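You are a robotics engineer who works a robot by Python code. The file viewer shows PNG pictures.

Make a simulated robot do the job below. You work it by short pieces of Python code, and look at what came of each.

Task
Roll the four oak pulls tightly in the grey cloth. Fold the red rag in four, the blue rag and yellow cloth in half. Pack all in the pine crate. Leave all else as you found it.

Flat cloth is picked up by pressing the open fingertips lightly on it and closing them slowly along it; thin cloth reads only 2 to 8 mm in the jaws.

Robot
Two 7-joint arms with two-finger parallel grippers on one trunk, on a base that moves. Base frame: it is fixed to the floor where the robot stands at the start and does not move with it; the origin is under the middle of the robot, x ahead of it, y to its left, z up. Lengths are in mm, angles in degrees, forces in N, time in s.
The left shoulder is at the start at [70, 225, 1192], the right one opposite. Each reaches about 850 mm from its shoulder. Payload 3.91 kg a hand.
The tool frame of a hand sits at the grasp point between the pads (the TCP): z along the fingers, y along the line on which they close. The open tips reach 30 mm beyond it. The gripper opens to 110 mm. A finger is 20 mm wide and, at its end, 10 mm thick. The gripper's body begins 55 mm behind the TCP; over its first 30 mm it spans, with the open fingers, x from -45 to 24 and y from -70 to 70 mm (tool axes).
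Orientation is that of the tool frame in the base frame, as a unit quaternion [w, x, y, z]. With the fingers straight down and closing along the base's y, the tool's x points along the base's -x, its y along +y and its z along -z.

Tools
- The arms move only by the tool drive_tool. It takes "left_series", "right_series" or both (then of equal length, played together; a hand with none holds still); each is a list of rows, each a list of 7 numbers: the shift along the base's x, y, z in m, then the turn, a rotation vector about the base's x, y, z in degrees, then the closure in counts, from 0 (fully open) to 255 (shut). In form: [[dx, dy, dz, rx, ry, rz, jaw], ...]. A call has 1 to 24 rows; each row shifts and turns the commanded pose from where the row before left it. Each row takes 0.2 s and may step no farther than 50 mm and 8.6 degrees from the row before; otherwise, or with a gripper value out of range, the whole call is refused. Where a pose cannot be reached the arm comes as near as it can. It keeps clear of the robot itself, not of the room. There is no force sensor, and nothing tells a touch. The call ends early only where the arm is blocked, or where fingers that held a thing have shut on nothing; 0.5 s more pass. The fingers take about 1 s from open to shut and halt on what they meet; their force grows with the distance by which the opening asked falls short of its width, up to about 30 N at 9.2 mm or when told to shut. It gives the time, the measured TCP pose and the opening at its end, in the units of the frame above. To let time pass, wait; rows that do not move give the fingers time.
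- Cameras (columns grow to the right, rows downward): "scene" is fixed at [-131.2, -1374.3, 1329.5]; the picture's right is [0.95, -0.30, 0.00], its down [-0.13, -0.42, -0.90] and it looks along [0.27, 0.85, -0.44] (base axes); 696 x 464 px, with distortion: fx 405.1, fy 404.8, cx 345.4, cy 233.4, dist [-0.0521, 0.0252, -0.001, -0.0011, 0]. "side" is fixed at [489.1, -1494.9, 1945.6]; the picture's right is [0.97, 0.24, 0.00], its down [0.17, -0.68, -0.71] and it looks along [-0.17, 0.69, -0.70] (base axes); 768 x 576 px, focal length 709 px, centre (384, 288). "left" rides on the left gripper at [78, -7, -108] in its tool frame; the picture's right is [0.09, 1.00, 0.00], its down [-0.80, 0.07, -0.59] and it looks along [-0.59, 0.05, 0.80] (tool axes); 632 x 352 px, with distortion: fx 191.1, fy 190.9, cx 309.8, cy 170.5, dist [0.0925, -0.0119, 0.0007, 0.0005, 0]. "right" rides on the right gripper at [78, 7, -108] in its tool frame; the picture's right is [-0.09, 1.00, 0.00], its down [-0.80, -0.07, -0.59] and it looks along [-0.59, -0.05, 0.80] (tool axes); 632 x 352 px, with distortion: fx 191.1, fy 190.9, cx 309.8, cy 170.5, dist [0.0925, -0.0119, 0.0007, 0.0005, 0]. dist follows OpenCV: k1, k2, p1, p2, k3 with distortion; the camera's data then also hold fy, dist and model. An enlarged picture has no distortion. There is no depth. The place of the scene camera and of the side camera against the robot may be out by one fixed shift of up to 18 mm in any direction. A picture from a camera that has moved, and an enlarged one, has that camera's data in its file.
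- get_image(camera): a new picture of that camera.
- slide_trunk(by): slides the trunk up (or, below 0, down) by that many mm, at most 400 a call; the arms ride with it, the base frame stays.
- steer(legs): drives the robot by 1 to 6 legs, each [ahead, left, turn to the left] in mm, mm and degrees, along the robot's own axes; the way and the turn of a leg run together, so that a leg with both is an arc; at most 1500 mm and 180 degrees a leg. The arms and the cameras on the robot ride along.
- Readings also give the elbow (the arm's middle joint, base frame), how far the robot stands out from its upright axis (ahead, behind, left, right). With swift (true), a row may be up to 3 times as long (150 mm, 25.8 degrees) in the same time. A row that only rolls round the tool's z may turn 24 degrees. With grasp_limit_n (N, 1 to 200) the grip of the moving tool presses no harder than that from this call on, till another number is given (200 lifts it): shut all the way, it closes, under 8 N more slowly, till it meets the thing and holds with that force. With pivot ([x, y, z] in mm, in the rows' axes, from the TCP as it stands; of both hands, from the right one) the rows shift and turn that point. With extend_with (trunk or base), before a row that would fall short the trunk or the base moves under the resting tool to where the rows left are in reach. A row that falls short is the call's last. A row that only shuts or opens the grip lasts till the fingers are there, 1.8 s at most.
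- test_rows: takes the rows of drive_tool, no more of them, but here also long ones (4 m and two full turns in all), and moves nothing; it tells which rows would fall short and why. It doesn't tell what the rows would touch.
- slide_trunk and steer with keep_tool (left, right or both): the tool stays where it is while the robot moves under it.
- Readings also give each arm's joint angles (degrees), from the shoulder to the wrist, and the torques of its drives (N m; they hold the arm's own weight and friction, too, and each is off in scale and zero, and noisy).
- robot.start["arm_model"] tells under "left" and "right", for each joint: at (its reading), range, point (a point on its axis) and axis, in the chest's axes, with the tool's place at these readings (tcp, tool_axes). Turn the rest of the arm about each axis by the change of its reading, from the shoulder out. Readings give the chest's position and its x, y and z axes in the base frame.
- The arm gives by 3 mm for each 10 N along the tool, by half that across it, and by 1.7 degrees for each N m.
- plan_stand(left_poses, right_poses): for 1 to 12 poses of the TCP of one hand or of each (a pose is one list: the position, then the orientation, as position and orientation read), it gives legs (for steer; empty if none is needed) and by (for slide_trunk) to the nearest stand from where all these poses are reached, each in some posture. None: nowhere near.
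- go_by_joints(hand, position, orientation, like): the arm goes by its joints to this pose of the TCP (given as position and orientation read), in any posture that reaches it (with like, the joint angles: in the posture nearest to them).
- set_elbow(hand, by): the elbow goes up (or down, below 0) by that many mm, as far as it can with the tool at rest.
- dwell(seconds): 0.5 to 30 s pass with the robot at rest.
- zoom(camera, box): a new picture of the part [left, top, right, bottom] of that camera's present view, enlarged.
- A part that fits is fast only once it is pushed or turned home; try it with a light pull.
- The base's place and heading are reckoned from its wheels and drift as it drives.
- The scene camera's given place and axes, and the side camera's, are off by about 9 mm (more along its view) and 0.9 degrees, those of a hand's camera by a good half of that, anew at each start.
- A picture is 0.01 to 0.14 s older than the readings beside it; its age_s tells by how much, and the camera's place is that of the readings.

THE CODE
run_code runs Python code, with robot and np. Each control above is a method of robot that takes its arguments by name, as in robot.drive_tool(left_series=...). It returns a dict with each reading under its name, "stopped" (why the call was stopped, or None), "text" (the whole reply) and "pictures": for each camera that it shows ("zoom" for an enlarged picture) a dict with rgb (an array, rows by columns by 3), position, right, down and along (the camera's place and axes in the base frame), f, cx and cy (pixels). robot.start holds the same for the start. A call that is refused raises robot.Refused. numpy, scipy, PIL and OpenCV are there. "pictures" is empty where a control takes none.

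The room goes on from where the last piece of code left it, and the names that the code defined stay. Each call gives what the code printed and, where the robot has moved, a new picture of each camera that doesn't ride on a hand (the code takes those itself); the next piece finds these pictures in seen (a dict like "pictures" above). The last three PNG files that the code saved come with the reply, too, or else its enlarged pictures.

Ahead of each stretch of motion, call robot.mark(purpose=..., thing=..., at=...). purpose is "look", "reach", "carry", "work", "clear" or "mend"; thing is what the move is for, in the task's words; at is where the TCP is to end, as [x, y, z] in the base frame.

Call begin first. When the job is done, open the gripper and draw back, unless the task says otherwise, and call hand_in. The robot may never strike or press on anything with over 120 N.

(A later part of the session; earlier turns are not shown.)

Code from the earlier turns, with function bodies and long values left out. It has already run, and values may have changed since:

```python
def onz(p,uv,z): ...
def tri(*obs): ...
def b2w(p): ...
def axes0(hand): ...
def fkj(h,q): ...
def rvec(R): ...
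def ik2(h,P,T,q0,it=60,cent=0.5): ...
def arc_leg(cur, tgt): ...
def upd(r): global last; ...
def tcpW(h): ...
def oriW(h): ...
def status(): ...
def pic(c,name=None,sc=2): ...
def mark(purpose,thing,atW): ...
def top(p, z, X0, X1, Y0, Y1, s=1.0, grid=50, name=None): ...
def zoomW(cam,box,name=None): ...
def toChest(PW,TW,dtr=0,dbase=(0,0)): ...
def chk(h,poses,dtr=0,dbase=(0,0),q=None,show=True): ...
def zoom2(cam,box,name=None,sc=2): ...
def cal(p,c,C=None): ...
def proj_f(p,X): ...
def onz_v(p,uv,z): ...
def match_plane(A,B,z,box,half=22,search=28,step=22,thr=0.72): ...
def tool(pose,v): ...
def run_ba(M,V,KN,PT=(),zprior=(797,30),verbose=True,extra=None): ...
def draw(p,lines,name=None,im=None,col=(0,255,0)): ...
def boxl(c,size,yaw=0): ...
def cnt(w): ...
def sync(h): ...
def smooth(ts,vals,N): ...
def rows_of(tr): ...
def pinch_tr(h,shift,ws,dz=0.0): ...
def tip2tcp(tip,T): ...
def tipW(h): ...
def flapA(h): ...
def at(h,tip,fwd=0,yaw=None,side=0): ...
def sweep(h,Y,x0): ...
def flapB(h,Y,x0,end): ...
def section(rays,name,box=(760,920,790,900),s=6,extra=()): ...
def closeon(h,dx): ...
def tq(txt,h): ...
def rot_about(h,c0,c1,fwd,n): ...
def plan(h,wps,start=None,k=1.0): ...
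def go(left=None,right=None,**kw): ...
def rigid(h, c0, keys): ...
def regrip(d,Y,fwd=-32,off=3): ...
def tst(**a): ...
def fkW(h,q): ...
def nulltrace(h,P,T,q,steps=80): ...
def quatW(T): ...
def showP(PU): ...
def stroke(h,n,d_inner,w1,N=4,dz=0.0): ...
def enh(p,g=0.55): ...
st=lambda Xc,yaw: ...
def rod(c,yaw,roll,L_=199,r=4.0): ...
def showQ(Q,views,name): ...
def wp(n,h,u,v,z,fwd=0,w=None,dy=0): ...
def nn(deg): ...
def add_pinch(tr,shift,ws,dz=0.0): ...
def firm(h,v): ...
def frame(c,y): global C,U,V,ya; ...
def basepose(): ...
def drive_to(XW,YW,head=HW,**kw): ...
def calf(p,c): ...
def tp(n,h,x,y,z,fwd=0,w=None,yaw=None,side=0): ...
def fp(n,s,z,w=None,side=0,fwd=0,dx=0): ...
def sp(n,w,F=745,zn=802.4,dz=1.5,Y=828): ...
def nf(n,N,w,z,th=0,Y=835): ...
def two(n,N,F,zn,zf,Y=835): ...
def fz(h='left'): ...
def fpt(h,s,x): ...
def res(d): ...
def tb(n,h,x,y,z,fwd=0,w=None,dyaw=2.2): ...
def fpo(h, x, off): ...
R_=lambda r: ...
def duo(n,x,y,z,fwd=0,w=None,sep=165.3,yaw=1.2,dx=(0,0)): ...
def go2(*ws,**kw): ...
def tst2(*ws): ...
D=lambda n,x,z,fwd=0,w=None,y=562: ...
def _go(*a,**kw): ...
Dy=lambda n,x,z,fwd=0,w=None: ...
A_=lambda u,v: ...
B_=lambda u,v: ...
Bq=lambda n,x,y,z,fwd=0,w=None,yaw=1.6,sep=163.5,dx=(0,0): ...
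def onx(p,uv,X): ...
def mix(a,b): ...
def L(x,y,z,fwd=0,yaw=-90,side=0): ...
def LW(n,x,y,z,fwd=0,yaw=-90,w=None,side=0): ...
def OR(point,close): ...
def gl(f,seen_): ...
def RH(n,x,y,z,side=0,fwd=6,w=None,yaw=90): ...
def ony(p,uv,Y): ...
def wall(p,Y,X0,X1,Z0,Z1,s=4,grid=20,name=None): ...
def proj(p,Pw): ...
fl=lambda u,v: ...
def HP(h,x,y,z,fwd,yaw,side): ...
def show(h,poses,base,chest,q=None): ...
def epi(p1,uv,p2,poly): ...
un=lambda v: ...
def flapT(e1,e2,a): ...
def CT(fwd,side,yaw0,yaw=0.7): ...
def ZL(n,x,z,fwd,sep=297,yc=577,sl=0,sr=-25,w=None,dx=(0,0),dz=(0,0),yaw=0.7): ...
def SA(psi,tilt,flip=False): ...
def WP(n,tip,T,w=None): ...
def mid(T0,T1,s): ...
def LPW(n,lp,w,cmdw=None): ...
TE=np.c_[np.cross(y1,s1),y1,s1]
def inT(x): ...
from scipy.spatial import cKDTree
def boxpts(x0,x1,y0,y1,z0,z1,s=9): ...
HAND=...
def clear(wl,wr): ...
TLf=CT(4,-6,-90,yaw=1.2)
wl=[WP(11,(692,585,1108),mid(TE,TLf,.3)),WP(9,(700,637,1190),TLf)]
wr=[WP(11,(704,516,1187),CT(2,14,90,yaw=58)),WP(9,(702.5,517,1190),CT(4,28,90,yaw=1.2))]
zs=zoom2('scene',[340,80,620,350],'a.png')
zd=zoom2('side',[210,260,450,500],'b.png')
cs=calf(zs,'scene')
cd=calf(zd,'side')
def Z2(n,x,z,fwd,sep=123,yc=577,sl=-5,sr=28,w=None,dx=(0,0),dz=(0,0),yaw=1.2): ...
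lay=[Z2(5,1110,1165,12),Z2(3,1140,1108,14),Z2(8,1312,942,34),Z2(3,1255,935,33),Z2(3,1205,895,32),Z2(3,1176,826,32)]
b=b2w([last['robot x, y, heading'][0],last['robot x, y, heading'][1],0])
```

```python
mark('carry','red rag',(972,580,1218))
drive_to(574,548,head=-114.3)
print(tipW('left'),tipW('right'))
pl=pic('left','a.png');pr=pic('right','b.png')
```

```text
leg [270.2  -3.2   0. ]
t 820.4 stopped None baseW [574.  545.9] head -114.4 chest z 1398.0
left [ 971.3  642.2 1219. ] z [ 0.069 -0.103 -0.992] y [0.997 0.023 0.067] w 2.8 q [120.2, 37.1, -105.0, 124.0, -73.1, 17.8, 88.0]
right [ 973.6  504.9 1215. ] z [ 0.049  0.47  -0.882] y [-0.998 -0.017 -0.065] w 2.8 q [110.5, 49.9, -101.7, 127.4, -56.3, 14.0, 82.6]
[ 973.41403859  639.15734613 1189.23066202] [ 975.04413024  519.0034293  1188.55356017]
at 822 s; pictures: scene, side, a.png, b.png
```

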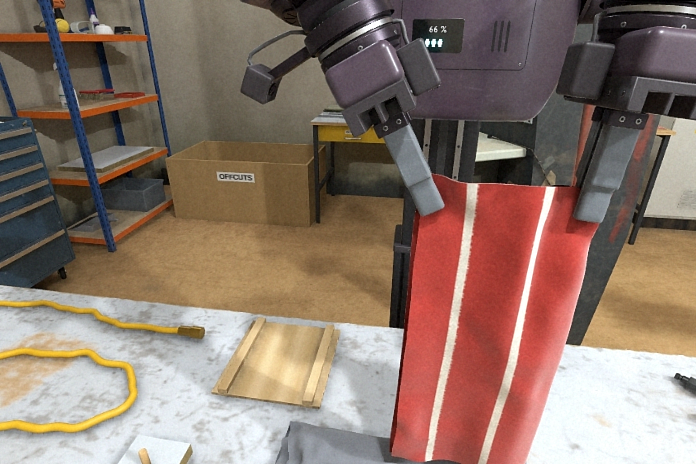

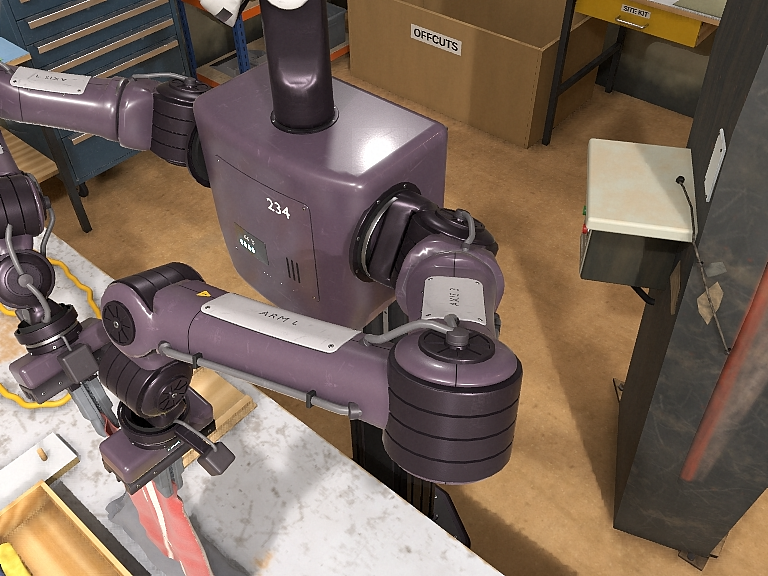

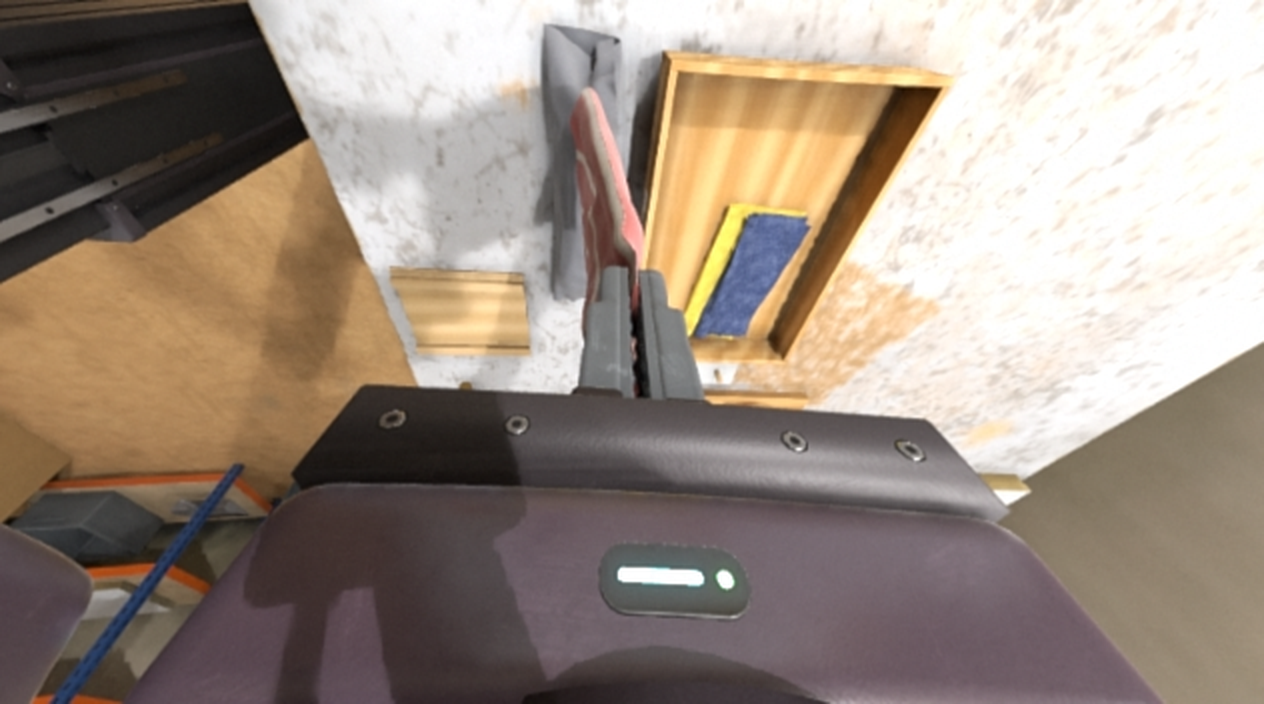

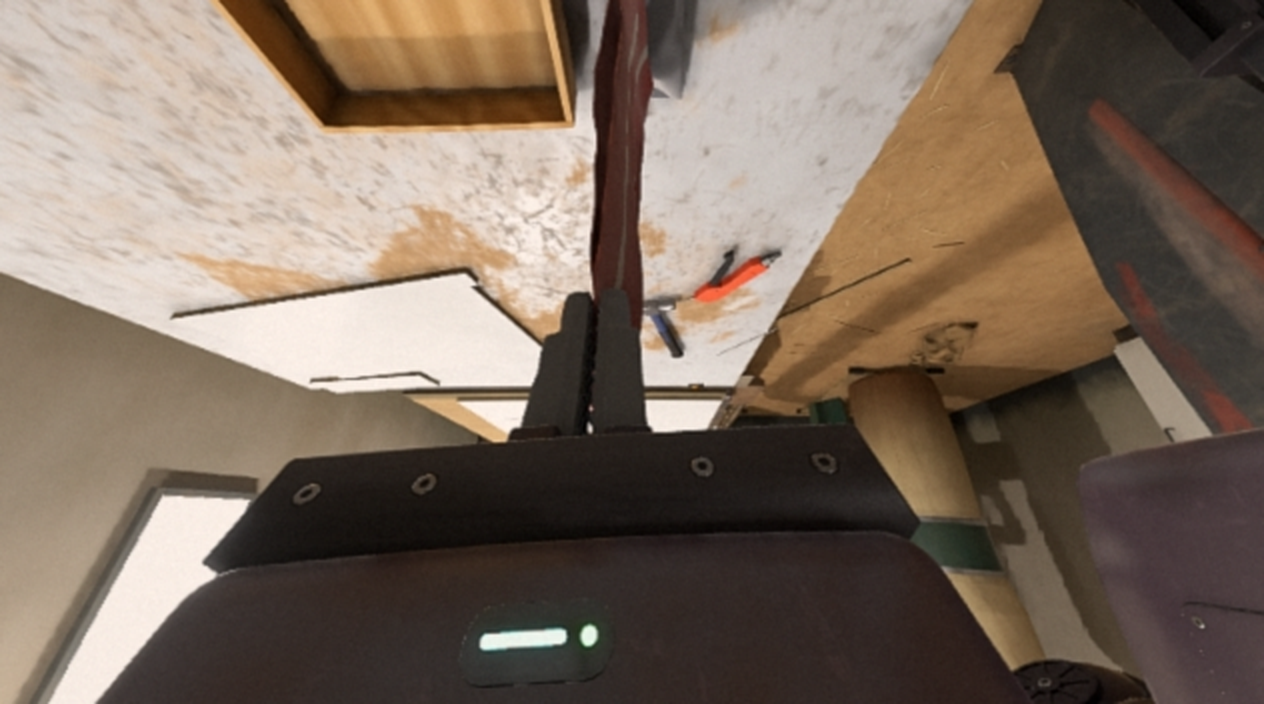

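```python
zl=zoom2('left',[310,10,490,190]);czl=cal(zl,'left')
top(czl,859,1000,1360,240,720,2,50,'a.png');top(czl,811,1000,1360,240,720,2,50,'b.png')
```

```text
at 822 s; pictures: a.png, b.png
```

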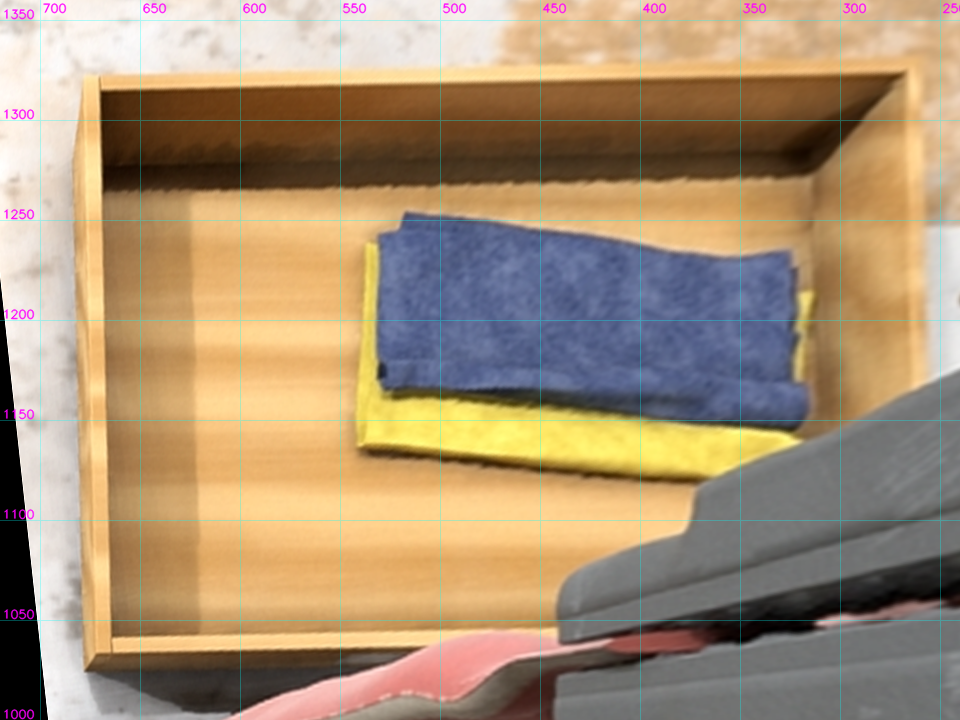

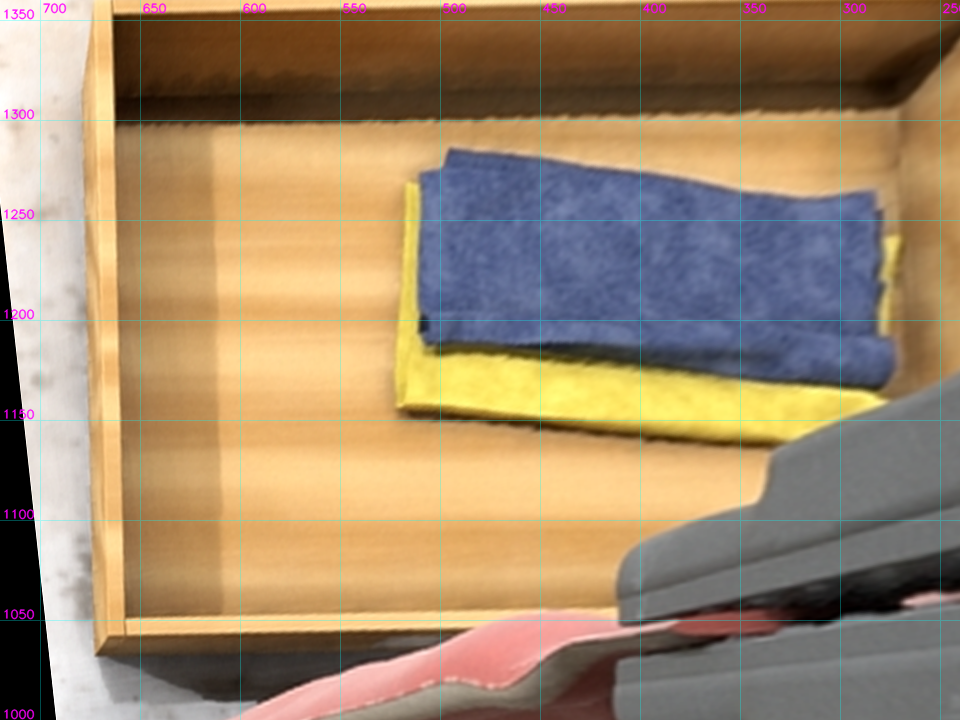

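```python
def Z2(n,x,z,fwd,sep=123,yc=580,sl=-5,sr=28,w=None,dx=(0,0),dz=(0,0),yaw=1.2): return ZL(n,x,z,fwd,sep=sep,yc=yc,sl=sl,sr=sr,w=w,dx=dx,dz=dz,yaw=yaw)
mark('carry','red rag',(1298,580,980))
go2(Z2(6,1092,1190,10),Z2(4,1122,1124,14),Z2(3,1165,1098,18),Z2(4,1222,1046,25))
pl=pic('left','a.png');pr=pic('right','b.png');zl=zoom2('left',[220,30,420,190],'c.png')
```

```text
left t 826.7 [1207.2  644.7 1073.6] off [-0.8  0.9  0.5] rot [ 0.2 -0.2 -0. ] w 2.8 q [101, 19, -124, 80, -46, -5, 62] tq [19.63, 0.36, 9.35, -2.76, 0.59, -0.45, 0.0]
right t 826.7 [1211.5  504.2 1070.1] off [-0.9 -0.   0.1] rot [0.2 0.2 0.1] w 2.8 q [91, 30, -114, 80, -30, 5, 47] tq [26.26, 0.44, 8.36, -1.19, 1.64, -0.14, -0.07]
at 827 s; pictures: scene, side, a.png, b.png, c.png
```

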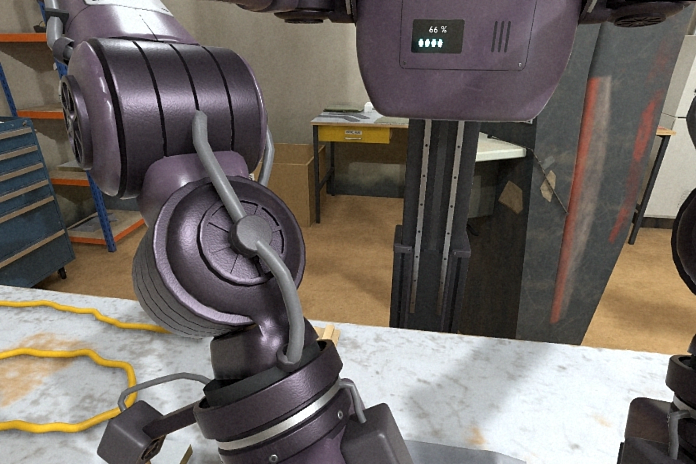

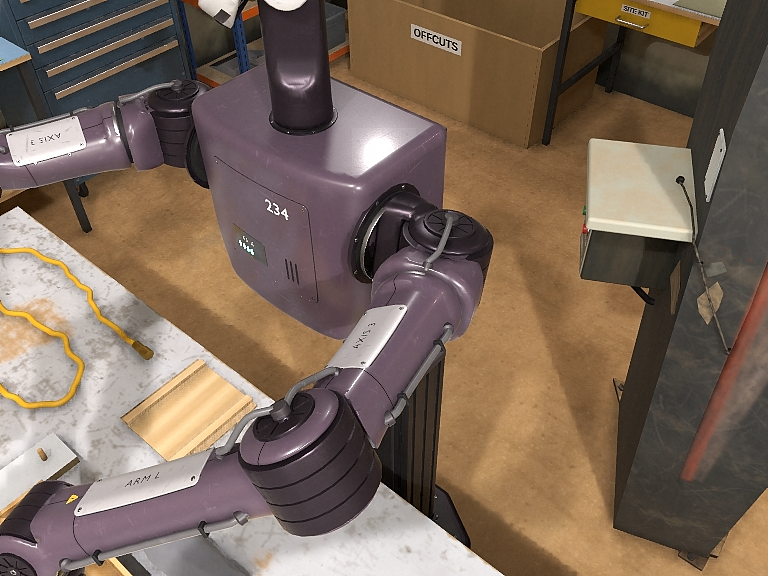

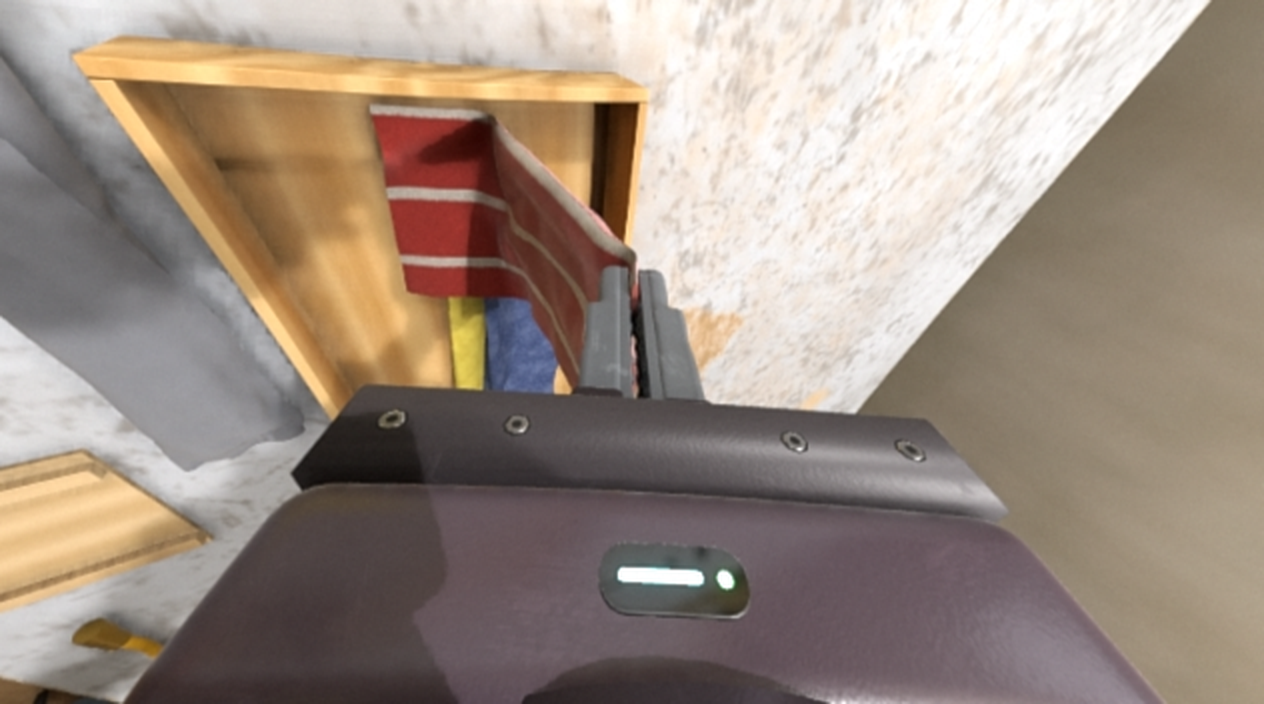

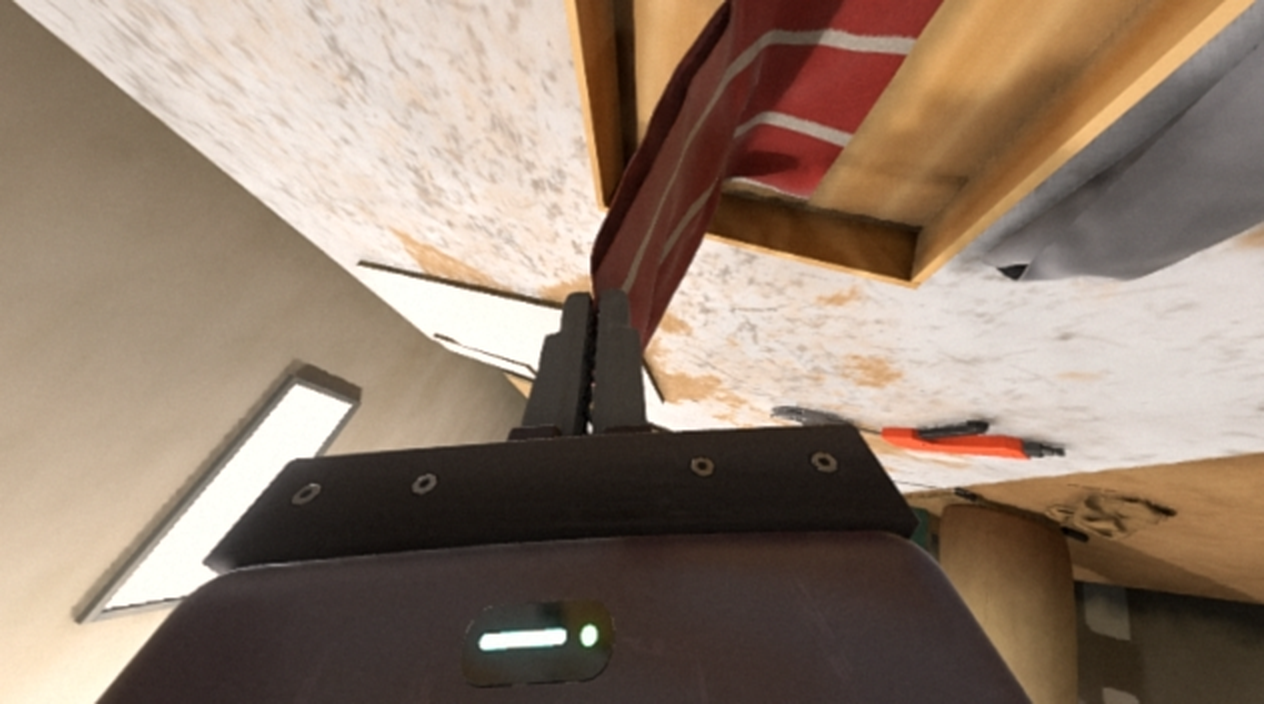

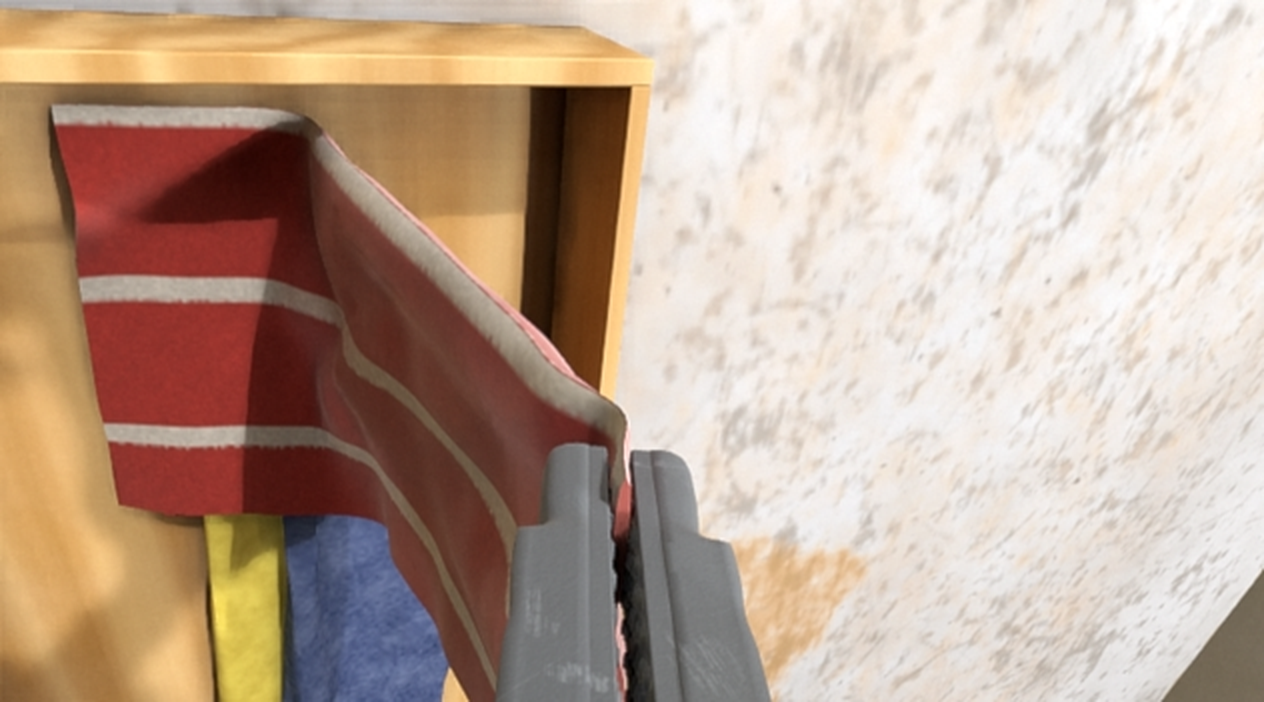

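```python
czl=cal(zl,'left');cr=cal(pr,'right')
print('hemL',onz(czl,(52,105),816),'hemR',onz(czl,(118,505),818),'s2',tri((czl,(82,290)),(cr,(846/2,138/2))),'s1',tri((czl,(105,433)),(cr,(911/2,46/2))))
print('wall',onz(czl,(300,85),859),onz(czl,(632,87),859),'yellow edge',onz(czl,(208,600),815))
```

```text
hemL [1137.07682862  651.72667799  816.        ] hemR [1122.95635423  506.04233058  818.        ] s2 (array([1130.53143415,  591.93518379,  810.30443065]), [0.4482789354033466, 0.4482789354032705]) s1 (array([1124.1369505 ,  533.88249373,  808.53407468]), [0.9414624744942276, 0.9414624744932539])
wall [1205.04238608  667.77479438  859.        ] [1315.85199572  669.93441709  859.        ] yellow edge [1147.88025299  445.24194685  815.        ]
at 827 s; pictures: none, as the robot has not moved
```

```python
mark('work','red rag',(1298,580,980))
go2(Z2(7,1316,954,33))
pl=pic('left','a.png');zl=zoom2('left',[130,20,360,200],'c.png');czl=cal(zl,'left');pr=pic('right','b.png')
```

```text
left t 829.5 [1297.9  644.   979.3] off [-0.5  0.2  0.2] rot [ 0.1 -0.2 -0. ] w 2.8 q [81, 7, -121, 44, -33, -6, 45] tq [22.43, 0.47, 6.76, -2.89, 0.85, -0.45, 0.05]
right t 829.5 [1302.4  504.2  976.6] off [-0.8  0.1  0.4] rot [0.1 0.  0.2] w 2.8 q [75, 12, -116, 41, -16, 14, 36] tq [29.89, 0.47, 5.35, -2.7, 1.75, 0.09, -0.1]
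at 830 s; pictures: scene, side, a.png, c.png, b.png
```

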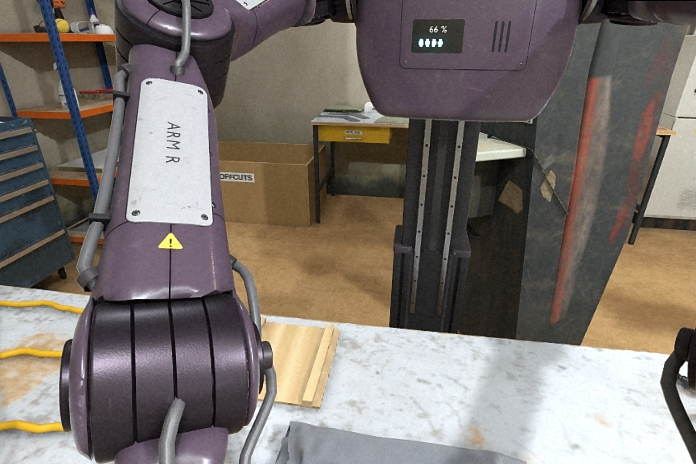

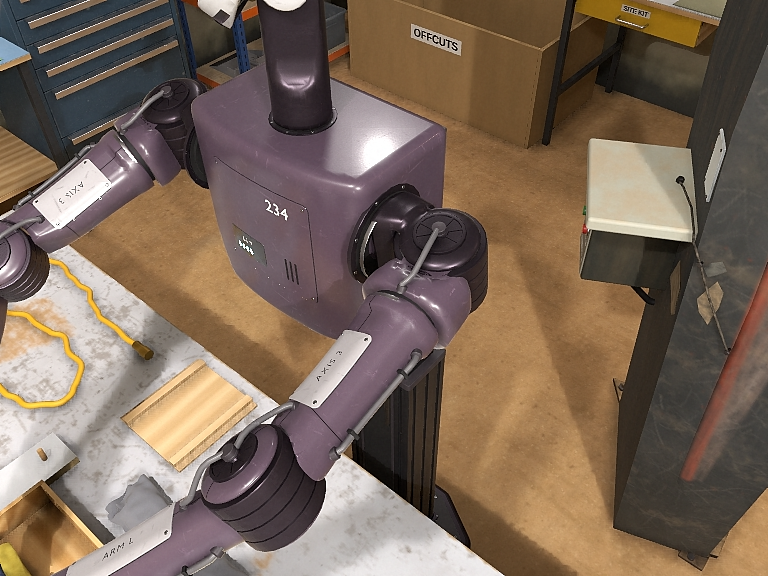

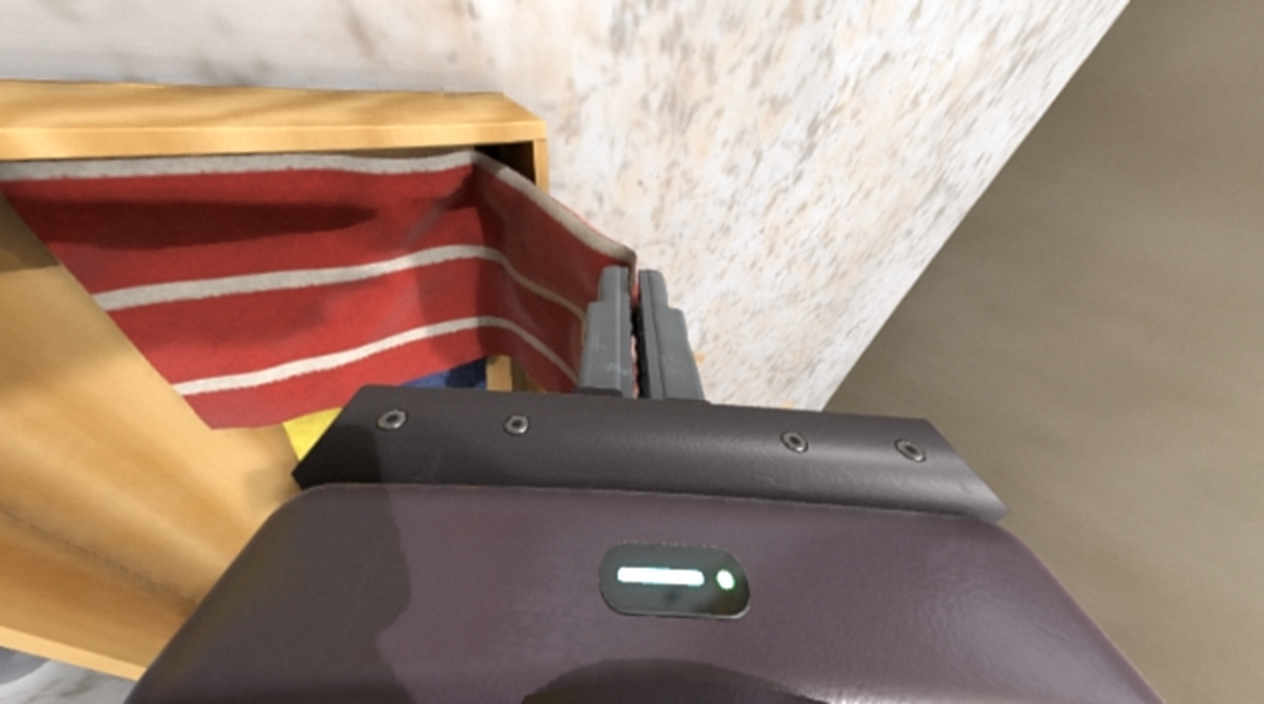

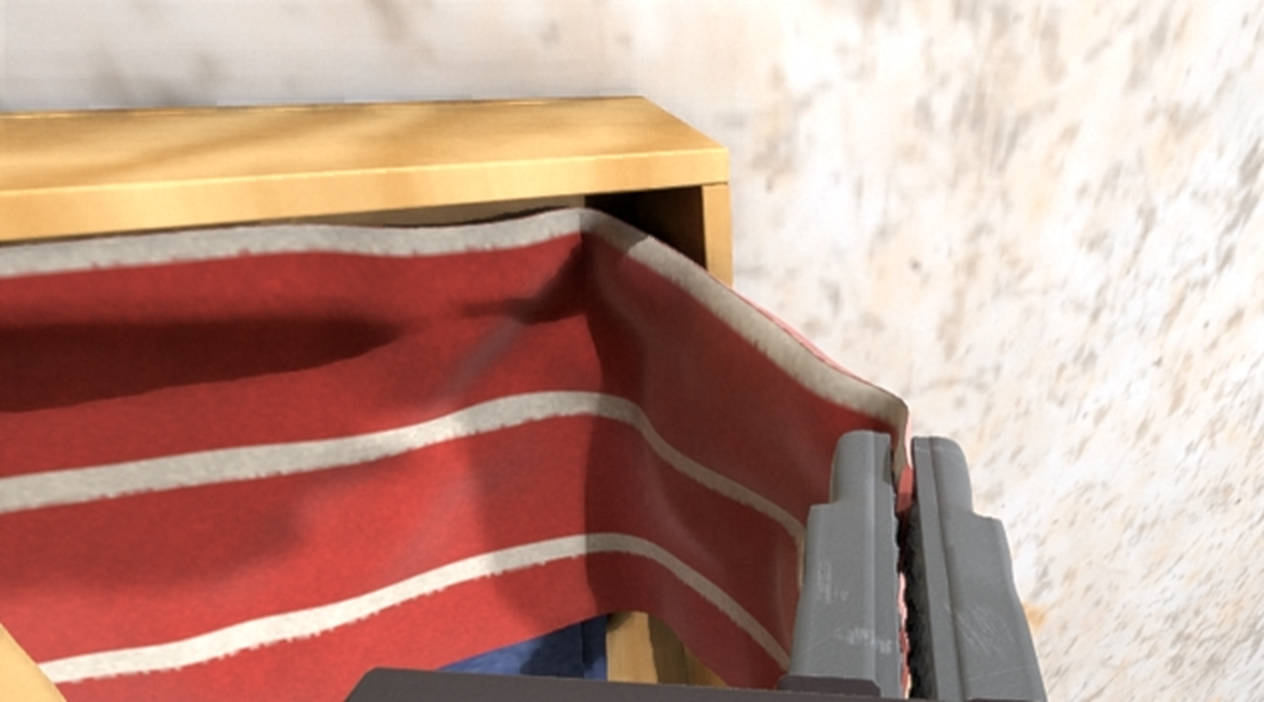

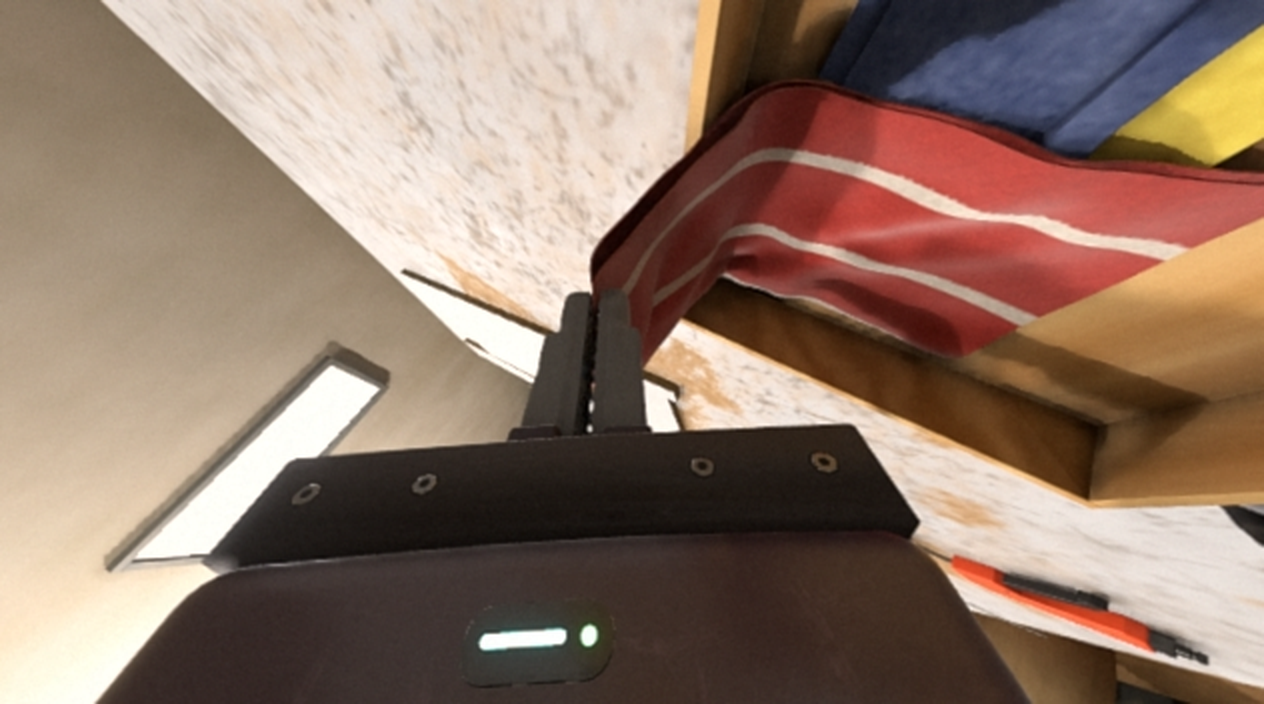

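```python
cl=cal(pl,'left');cr=cal(pr,'right')
print('s2',tri((cl,(97/2,301/2)),(cr,(1027/2,320/2))),'s1',tri((cl,(178/2,389/2)),(cr,(1178/2,252/2))))
print('hemR',onz(cl,(213/2,428/2),812),'hemL',onz(cr,(960/2,357/2),813),'kink',tri((cl,(474/2,153/2)),(cr,(720/2,275/2))))
print('bend s1',tri((cl,(490/2,320/2)),(cr,(772/2,153/2))))
print(tipW('left'),tipW('right'))
```

```text
s2 (array([1130.24470116,  593.04128728,  810.7243894 ]), [0.8635404906817834, 0.8635404906816228]) s1 (array([1127.21581342,  533.40787441,  809.07571476]), [1.3729430244989553, 1.3729430244988023])
hemR [1128.79017874  501.88712783  812.        ] hemL [1128.24994018  641.56123541  813.        ] kink (array([1296.54377101,  652.5553656 ,  817.36755767]), [1.392801734935221, 1.3928017349354016])
bend s1 (array([1290.89592168,  534.20658283,  817.88652302]), [0.9129487736567514, 0.9129487736569131])
[1314.2879601   641.76024962  954.27805712] [1316.47066928  518.68491213  954.40199394]
at 830 s; pictures: none, as the robot has not moved
```

```python
WALLS=[((1032,1324),(664,679),(800,859)),((1032,1050),(255,679),(800,859)),((1313,1333),(255,679),(800,859)),((1032,1333),(255,272),(800,859))]
def wallclear(h,wps,start=None,extra=()):
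    out=[]
    for P,T,w in plan(h,wps,start):
        pts=HAND.copy();f=(np.abs(pts[:,0])<=10.1)&(pts[:,2]>-55.1)&(np.abs(pts[:,1])<=12.1);pts[f,1]+=np.sign(pts[f,1])*w/2
        q=pts@T.T+P;d=1e9
        for b in list(WALLS)+list(extra):
            b=np.array(b);d=min(d,np.linalg.norm(np.maximum(np.maximum(b[:,0]-q,q-b[:,1]),0),axis=1).min())
        out.append(round(d))
    return out
back=[Z2(3,1262,944,30),Z2(3,1206,908,25),Z2(3,1173,862,20,yc=578),Z2(3,1163,828,17,yc=577,sl=-2,sr=24)]
rel=[Z2(3,1162,829,17,yc=577,sl=-2,sr=24,w=14),Z2(3,1132,832,15,yc=577,sl=-2,sr=22,w=16),Z2(3,1112,880,12,yc=577,sl=-2,sr=18,w=22)]
for h in('left','right'): print(h,wallclear(h,[w[h] for w in back+rel]))
go2(*(back+rel),test=True)
```

```text
left [88, 87, 84, 79, 71, 58, 45, 31, 19, 15, 14, 14, 14, 14, 14, 15, 15, 15, 15, 15, 16, 23]
right [85, 85, 88, 94, 96, 100, 103, 85, 68, 54, 44, 35, 32, 31, 31, 31, 27, 21, 22, 37, 45, 44]
left rows 21 max step 22.9 mm 1.9 deg
right rows 21 max step 23.2 mm 2.2 deg
  own ik left min margin 22 max err 0.0 [ 55.  22. -80.  70. -62. -34.  35.]
  own ik right min margin 35 max err 0.0 [ 54.  27. -81.  73. -49. -19.  28.]
every row is in reach
at 830 s; pictures: scene, side
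```

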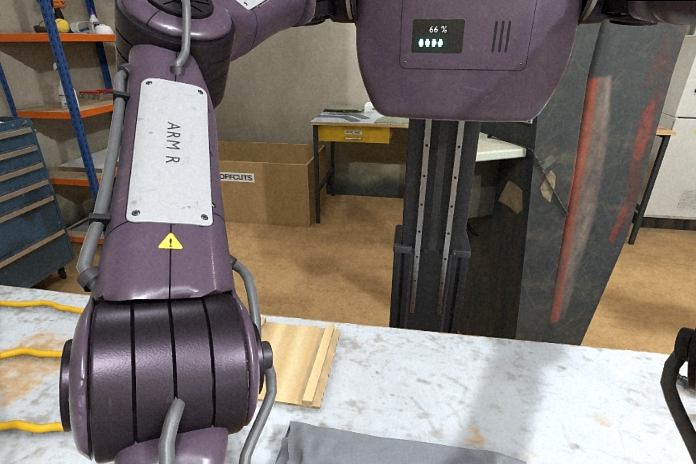

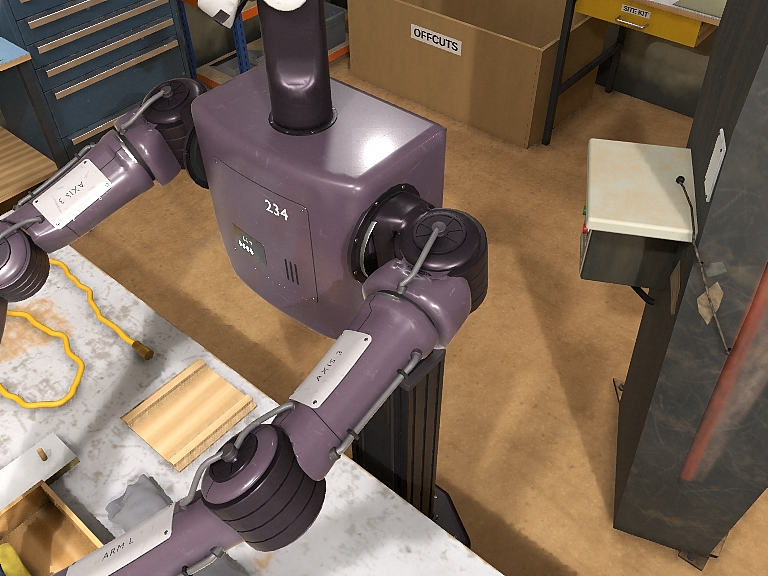

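```python
mark('work','red rag',(1155,577,858))
back[-1]=Z2(3,1165,831,17,yc=577,sl=-2,sr=24)
go2(*back)
pl=pic('left','a.png');pr=pic('right','b.png');zd=zoom2('side',[0,440,200,576],'c.png')
```

```text
left t 833.0 [1153.7  639.8  859.9] off [-1.2  0.5  0.2] rot [ 0.2 -0.2  0.1] w 2.8 q [72, 9, -123, 56, -38, -9, 53] tq [18.45, -0.14, 6.77, -0.99, 0.44, -0.27, -0.02]
right t 833.0 [1158.   503.1  857.5] off [-0.5 -0.   0.3] rot [ 0.2 -0.2  0.2] w 2.8 q [68, 17, -119, 56, -20, 6, 42] tq [24.35, 0.47, 5.73, 0.03, 1.06, -0.08, -0.01]
at 833 s; pictures: scene, side, a.png, b.png, c.png
```

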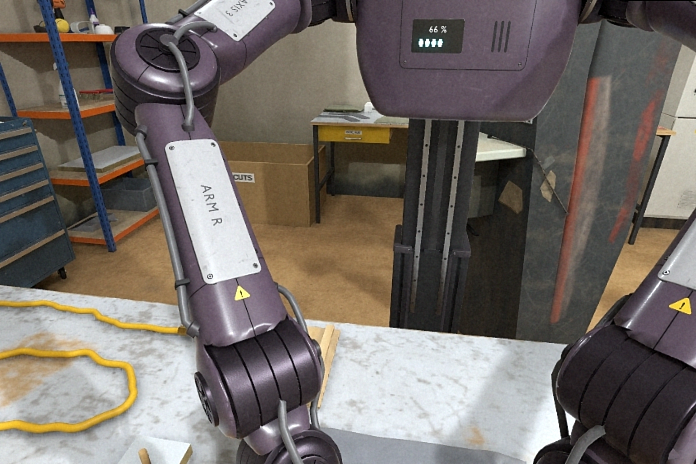

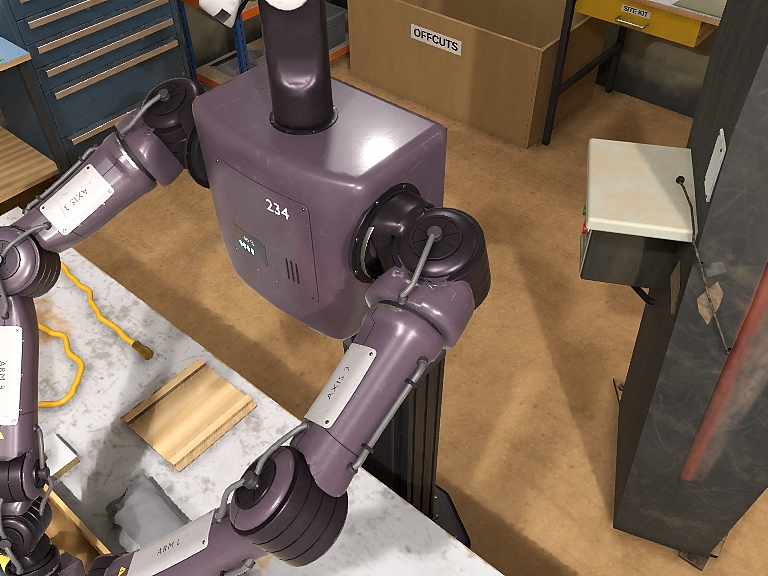

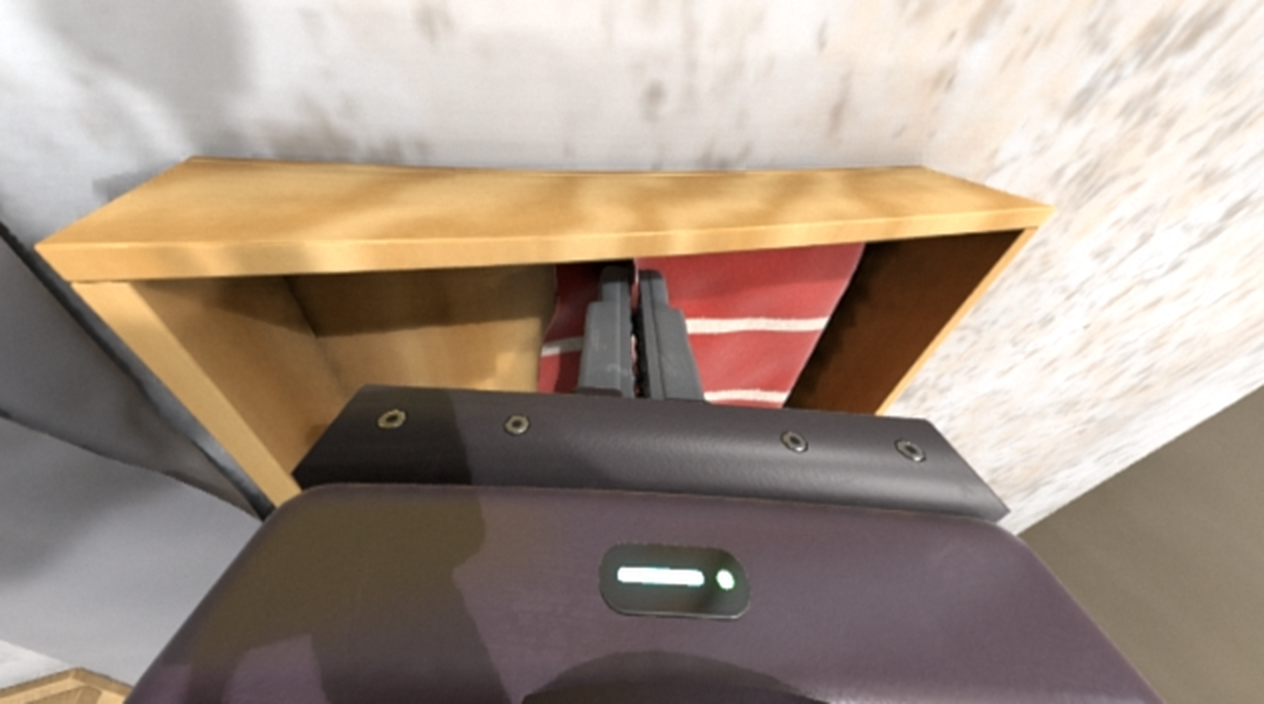

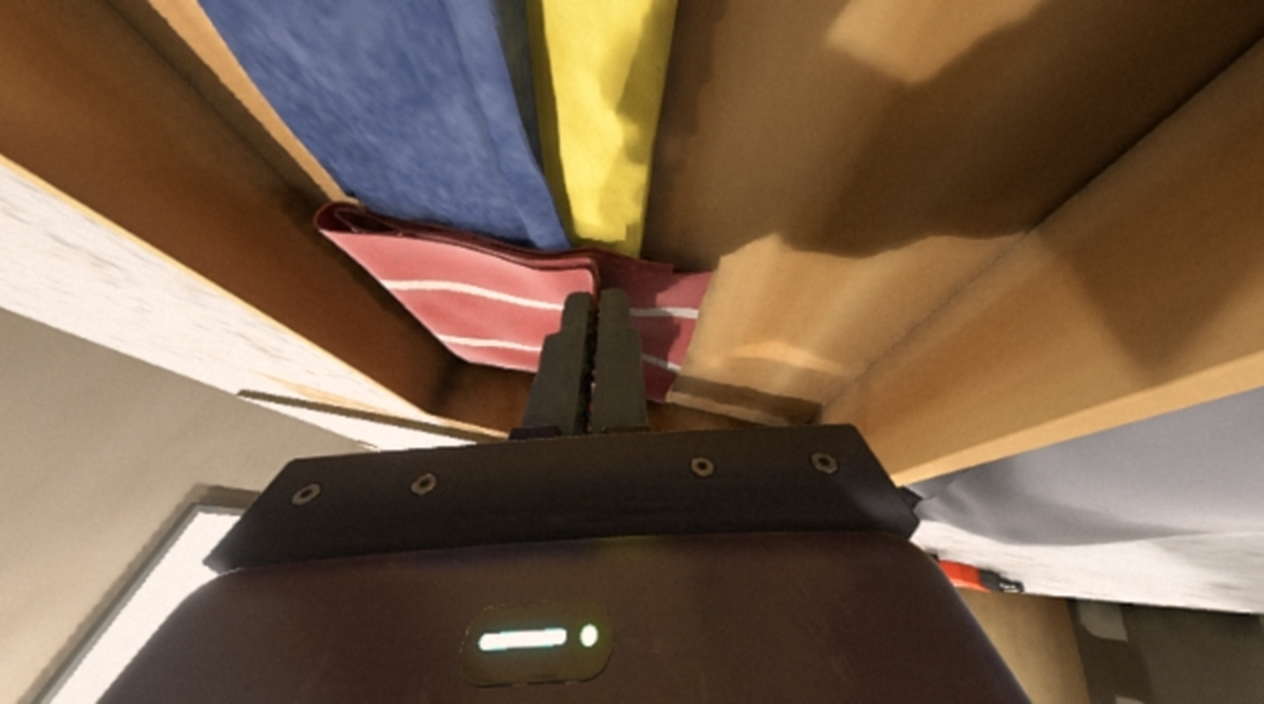

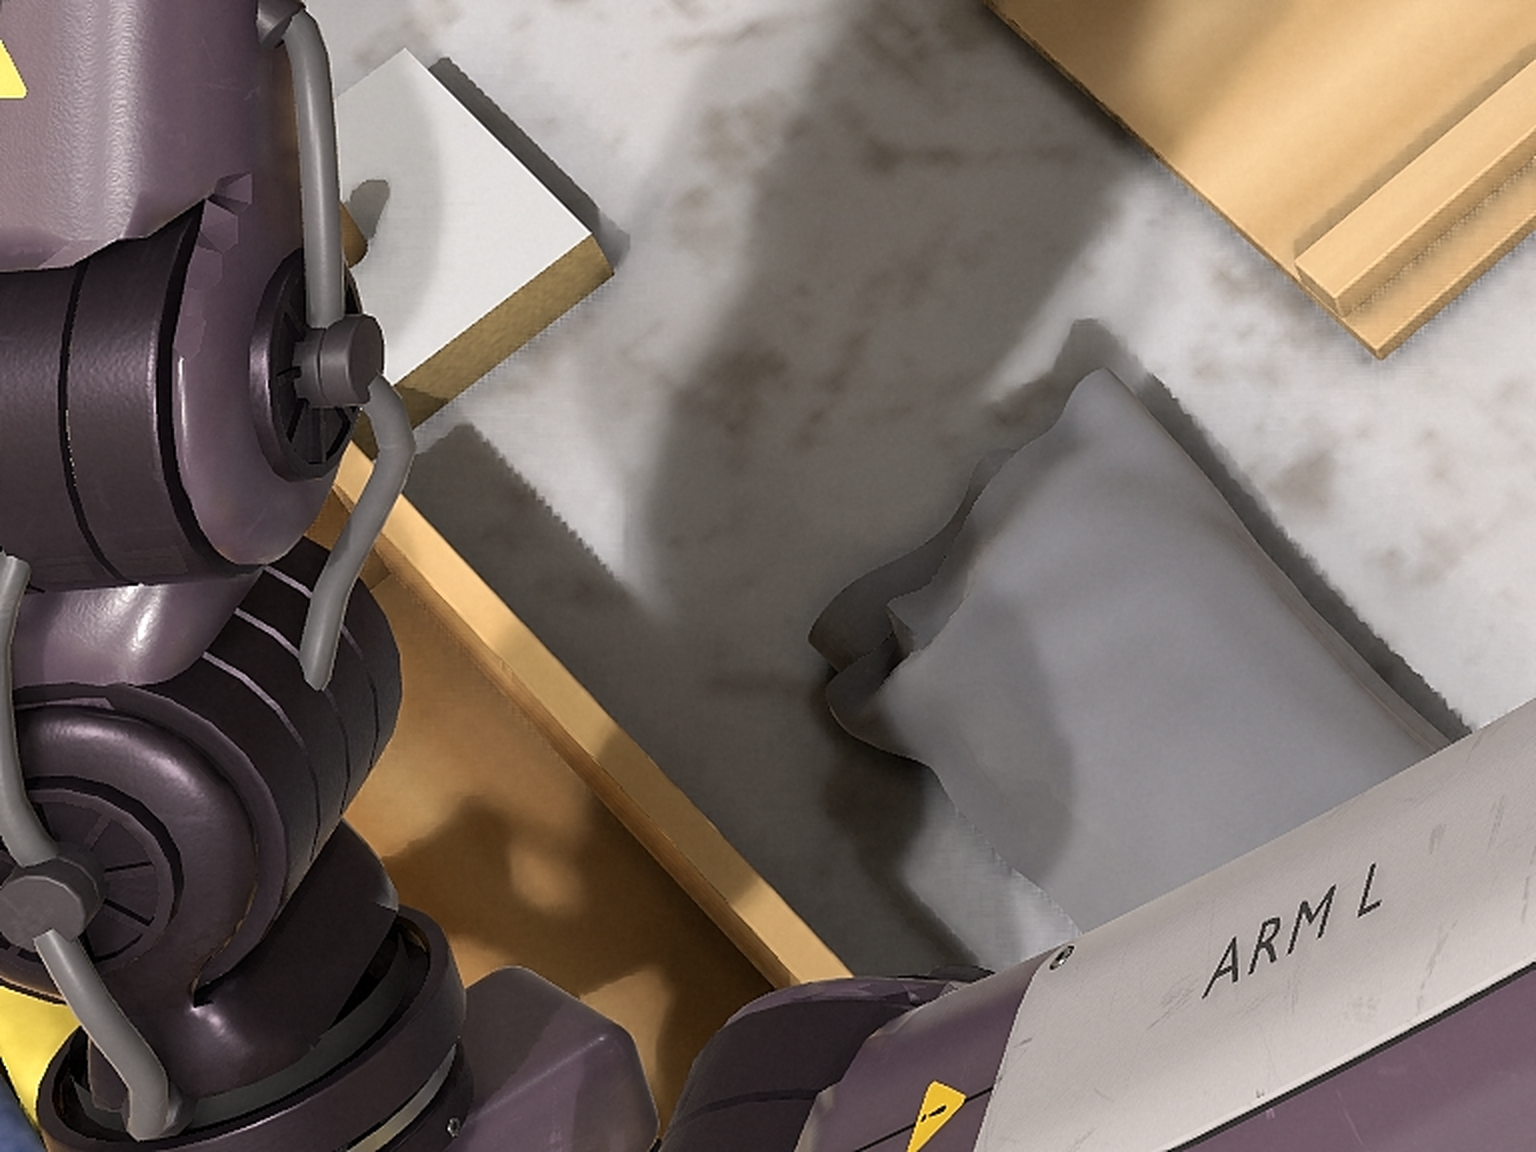

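```python
zr=zoom2('right',[140,80,380,215],'a.png');czr=cal(zr,'right');cl=cal(pl,'left');cr=cal(pr,'right')
print('hem s2',tri((cl,(542/2,349/2)),(cr,(680/2,367/2))),'hem R',onz(cr,(714/2,271/2),811),'s1',onz(cr,(698/2,314/2),811),'2nd corner',onz(cr,(672/2,265/2),810))
print('fold R',ony(cr,(315/2,220/2),505),'s1 far',tri((cl,(788/2,395/2)),(cr,(383/2,284/2))),'s2 far',tri((cl,(826/2,323/2)),(cr,(440/2,339/2))))
print(tipW('left'),tipW('right'))
```

```text
hem s2 (array([1128.75155068,  593.91990545,  810.70365216]), [1.3033931926134221, 1.3033931926132634]) hem R [1122.37719407  502.54398975  811.        ] s1 [1124.42404242  533.9079388   811.        ] 2nd corner [1139.09569746  504.27229821  810.        ]
fold R [1297.89664981  505.          820.86070671] s1 far (array([1289.48947863,  543.52787633,  824.62694767]), [0.6927698947281196, 0.6927698947280301]) s2 far (array([1287.5383085 ,  602.91373396,  824.09667866]), [0.9748222393738557, 0.9748222393742013])
[1162.63459817  639.05405593  831.25959693] [1165.78451292  515.61637427  831.35053816]
at 833 s; pictures: a.png
```

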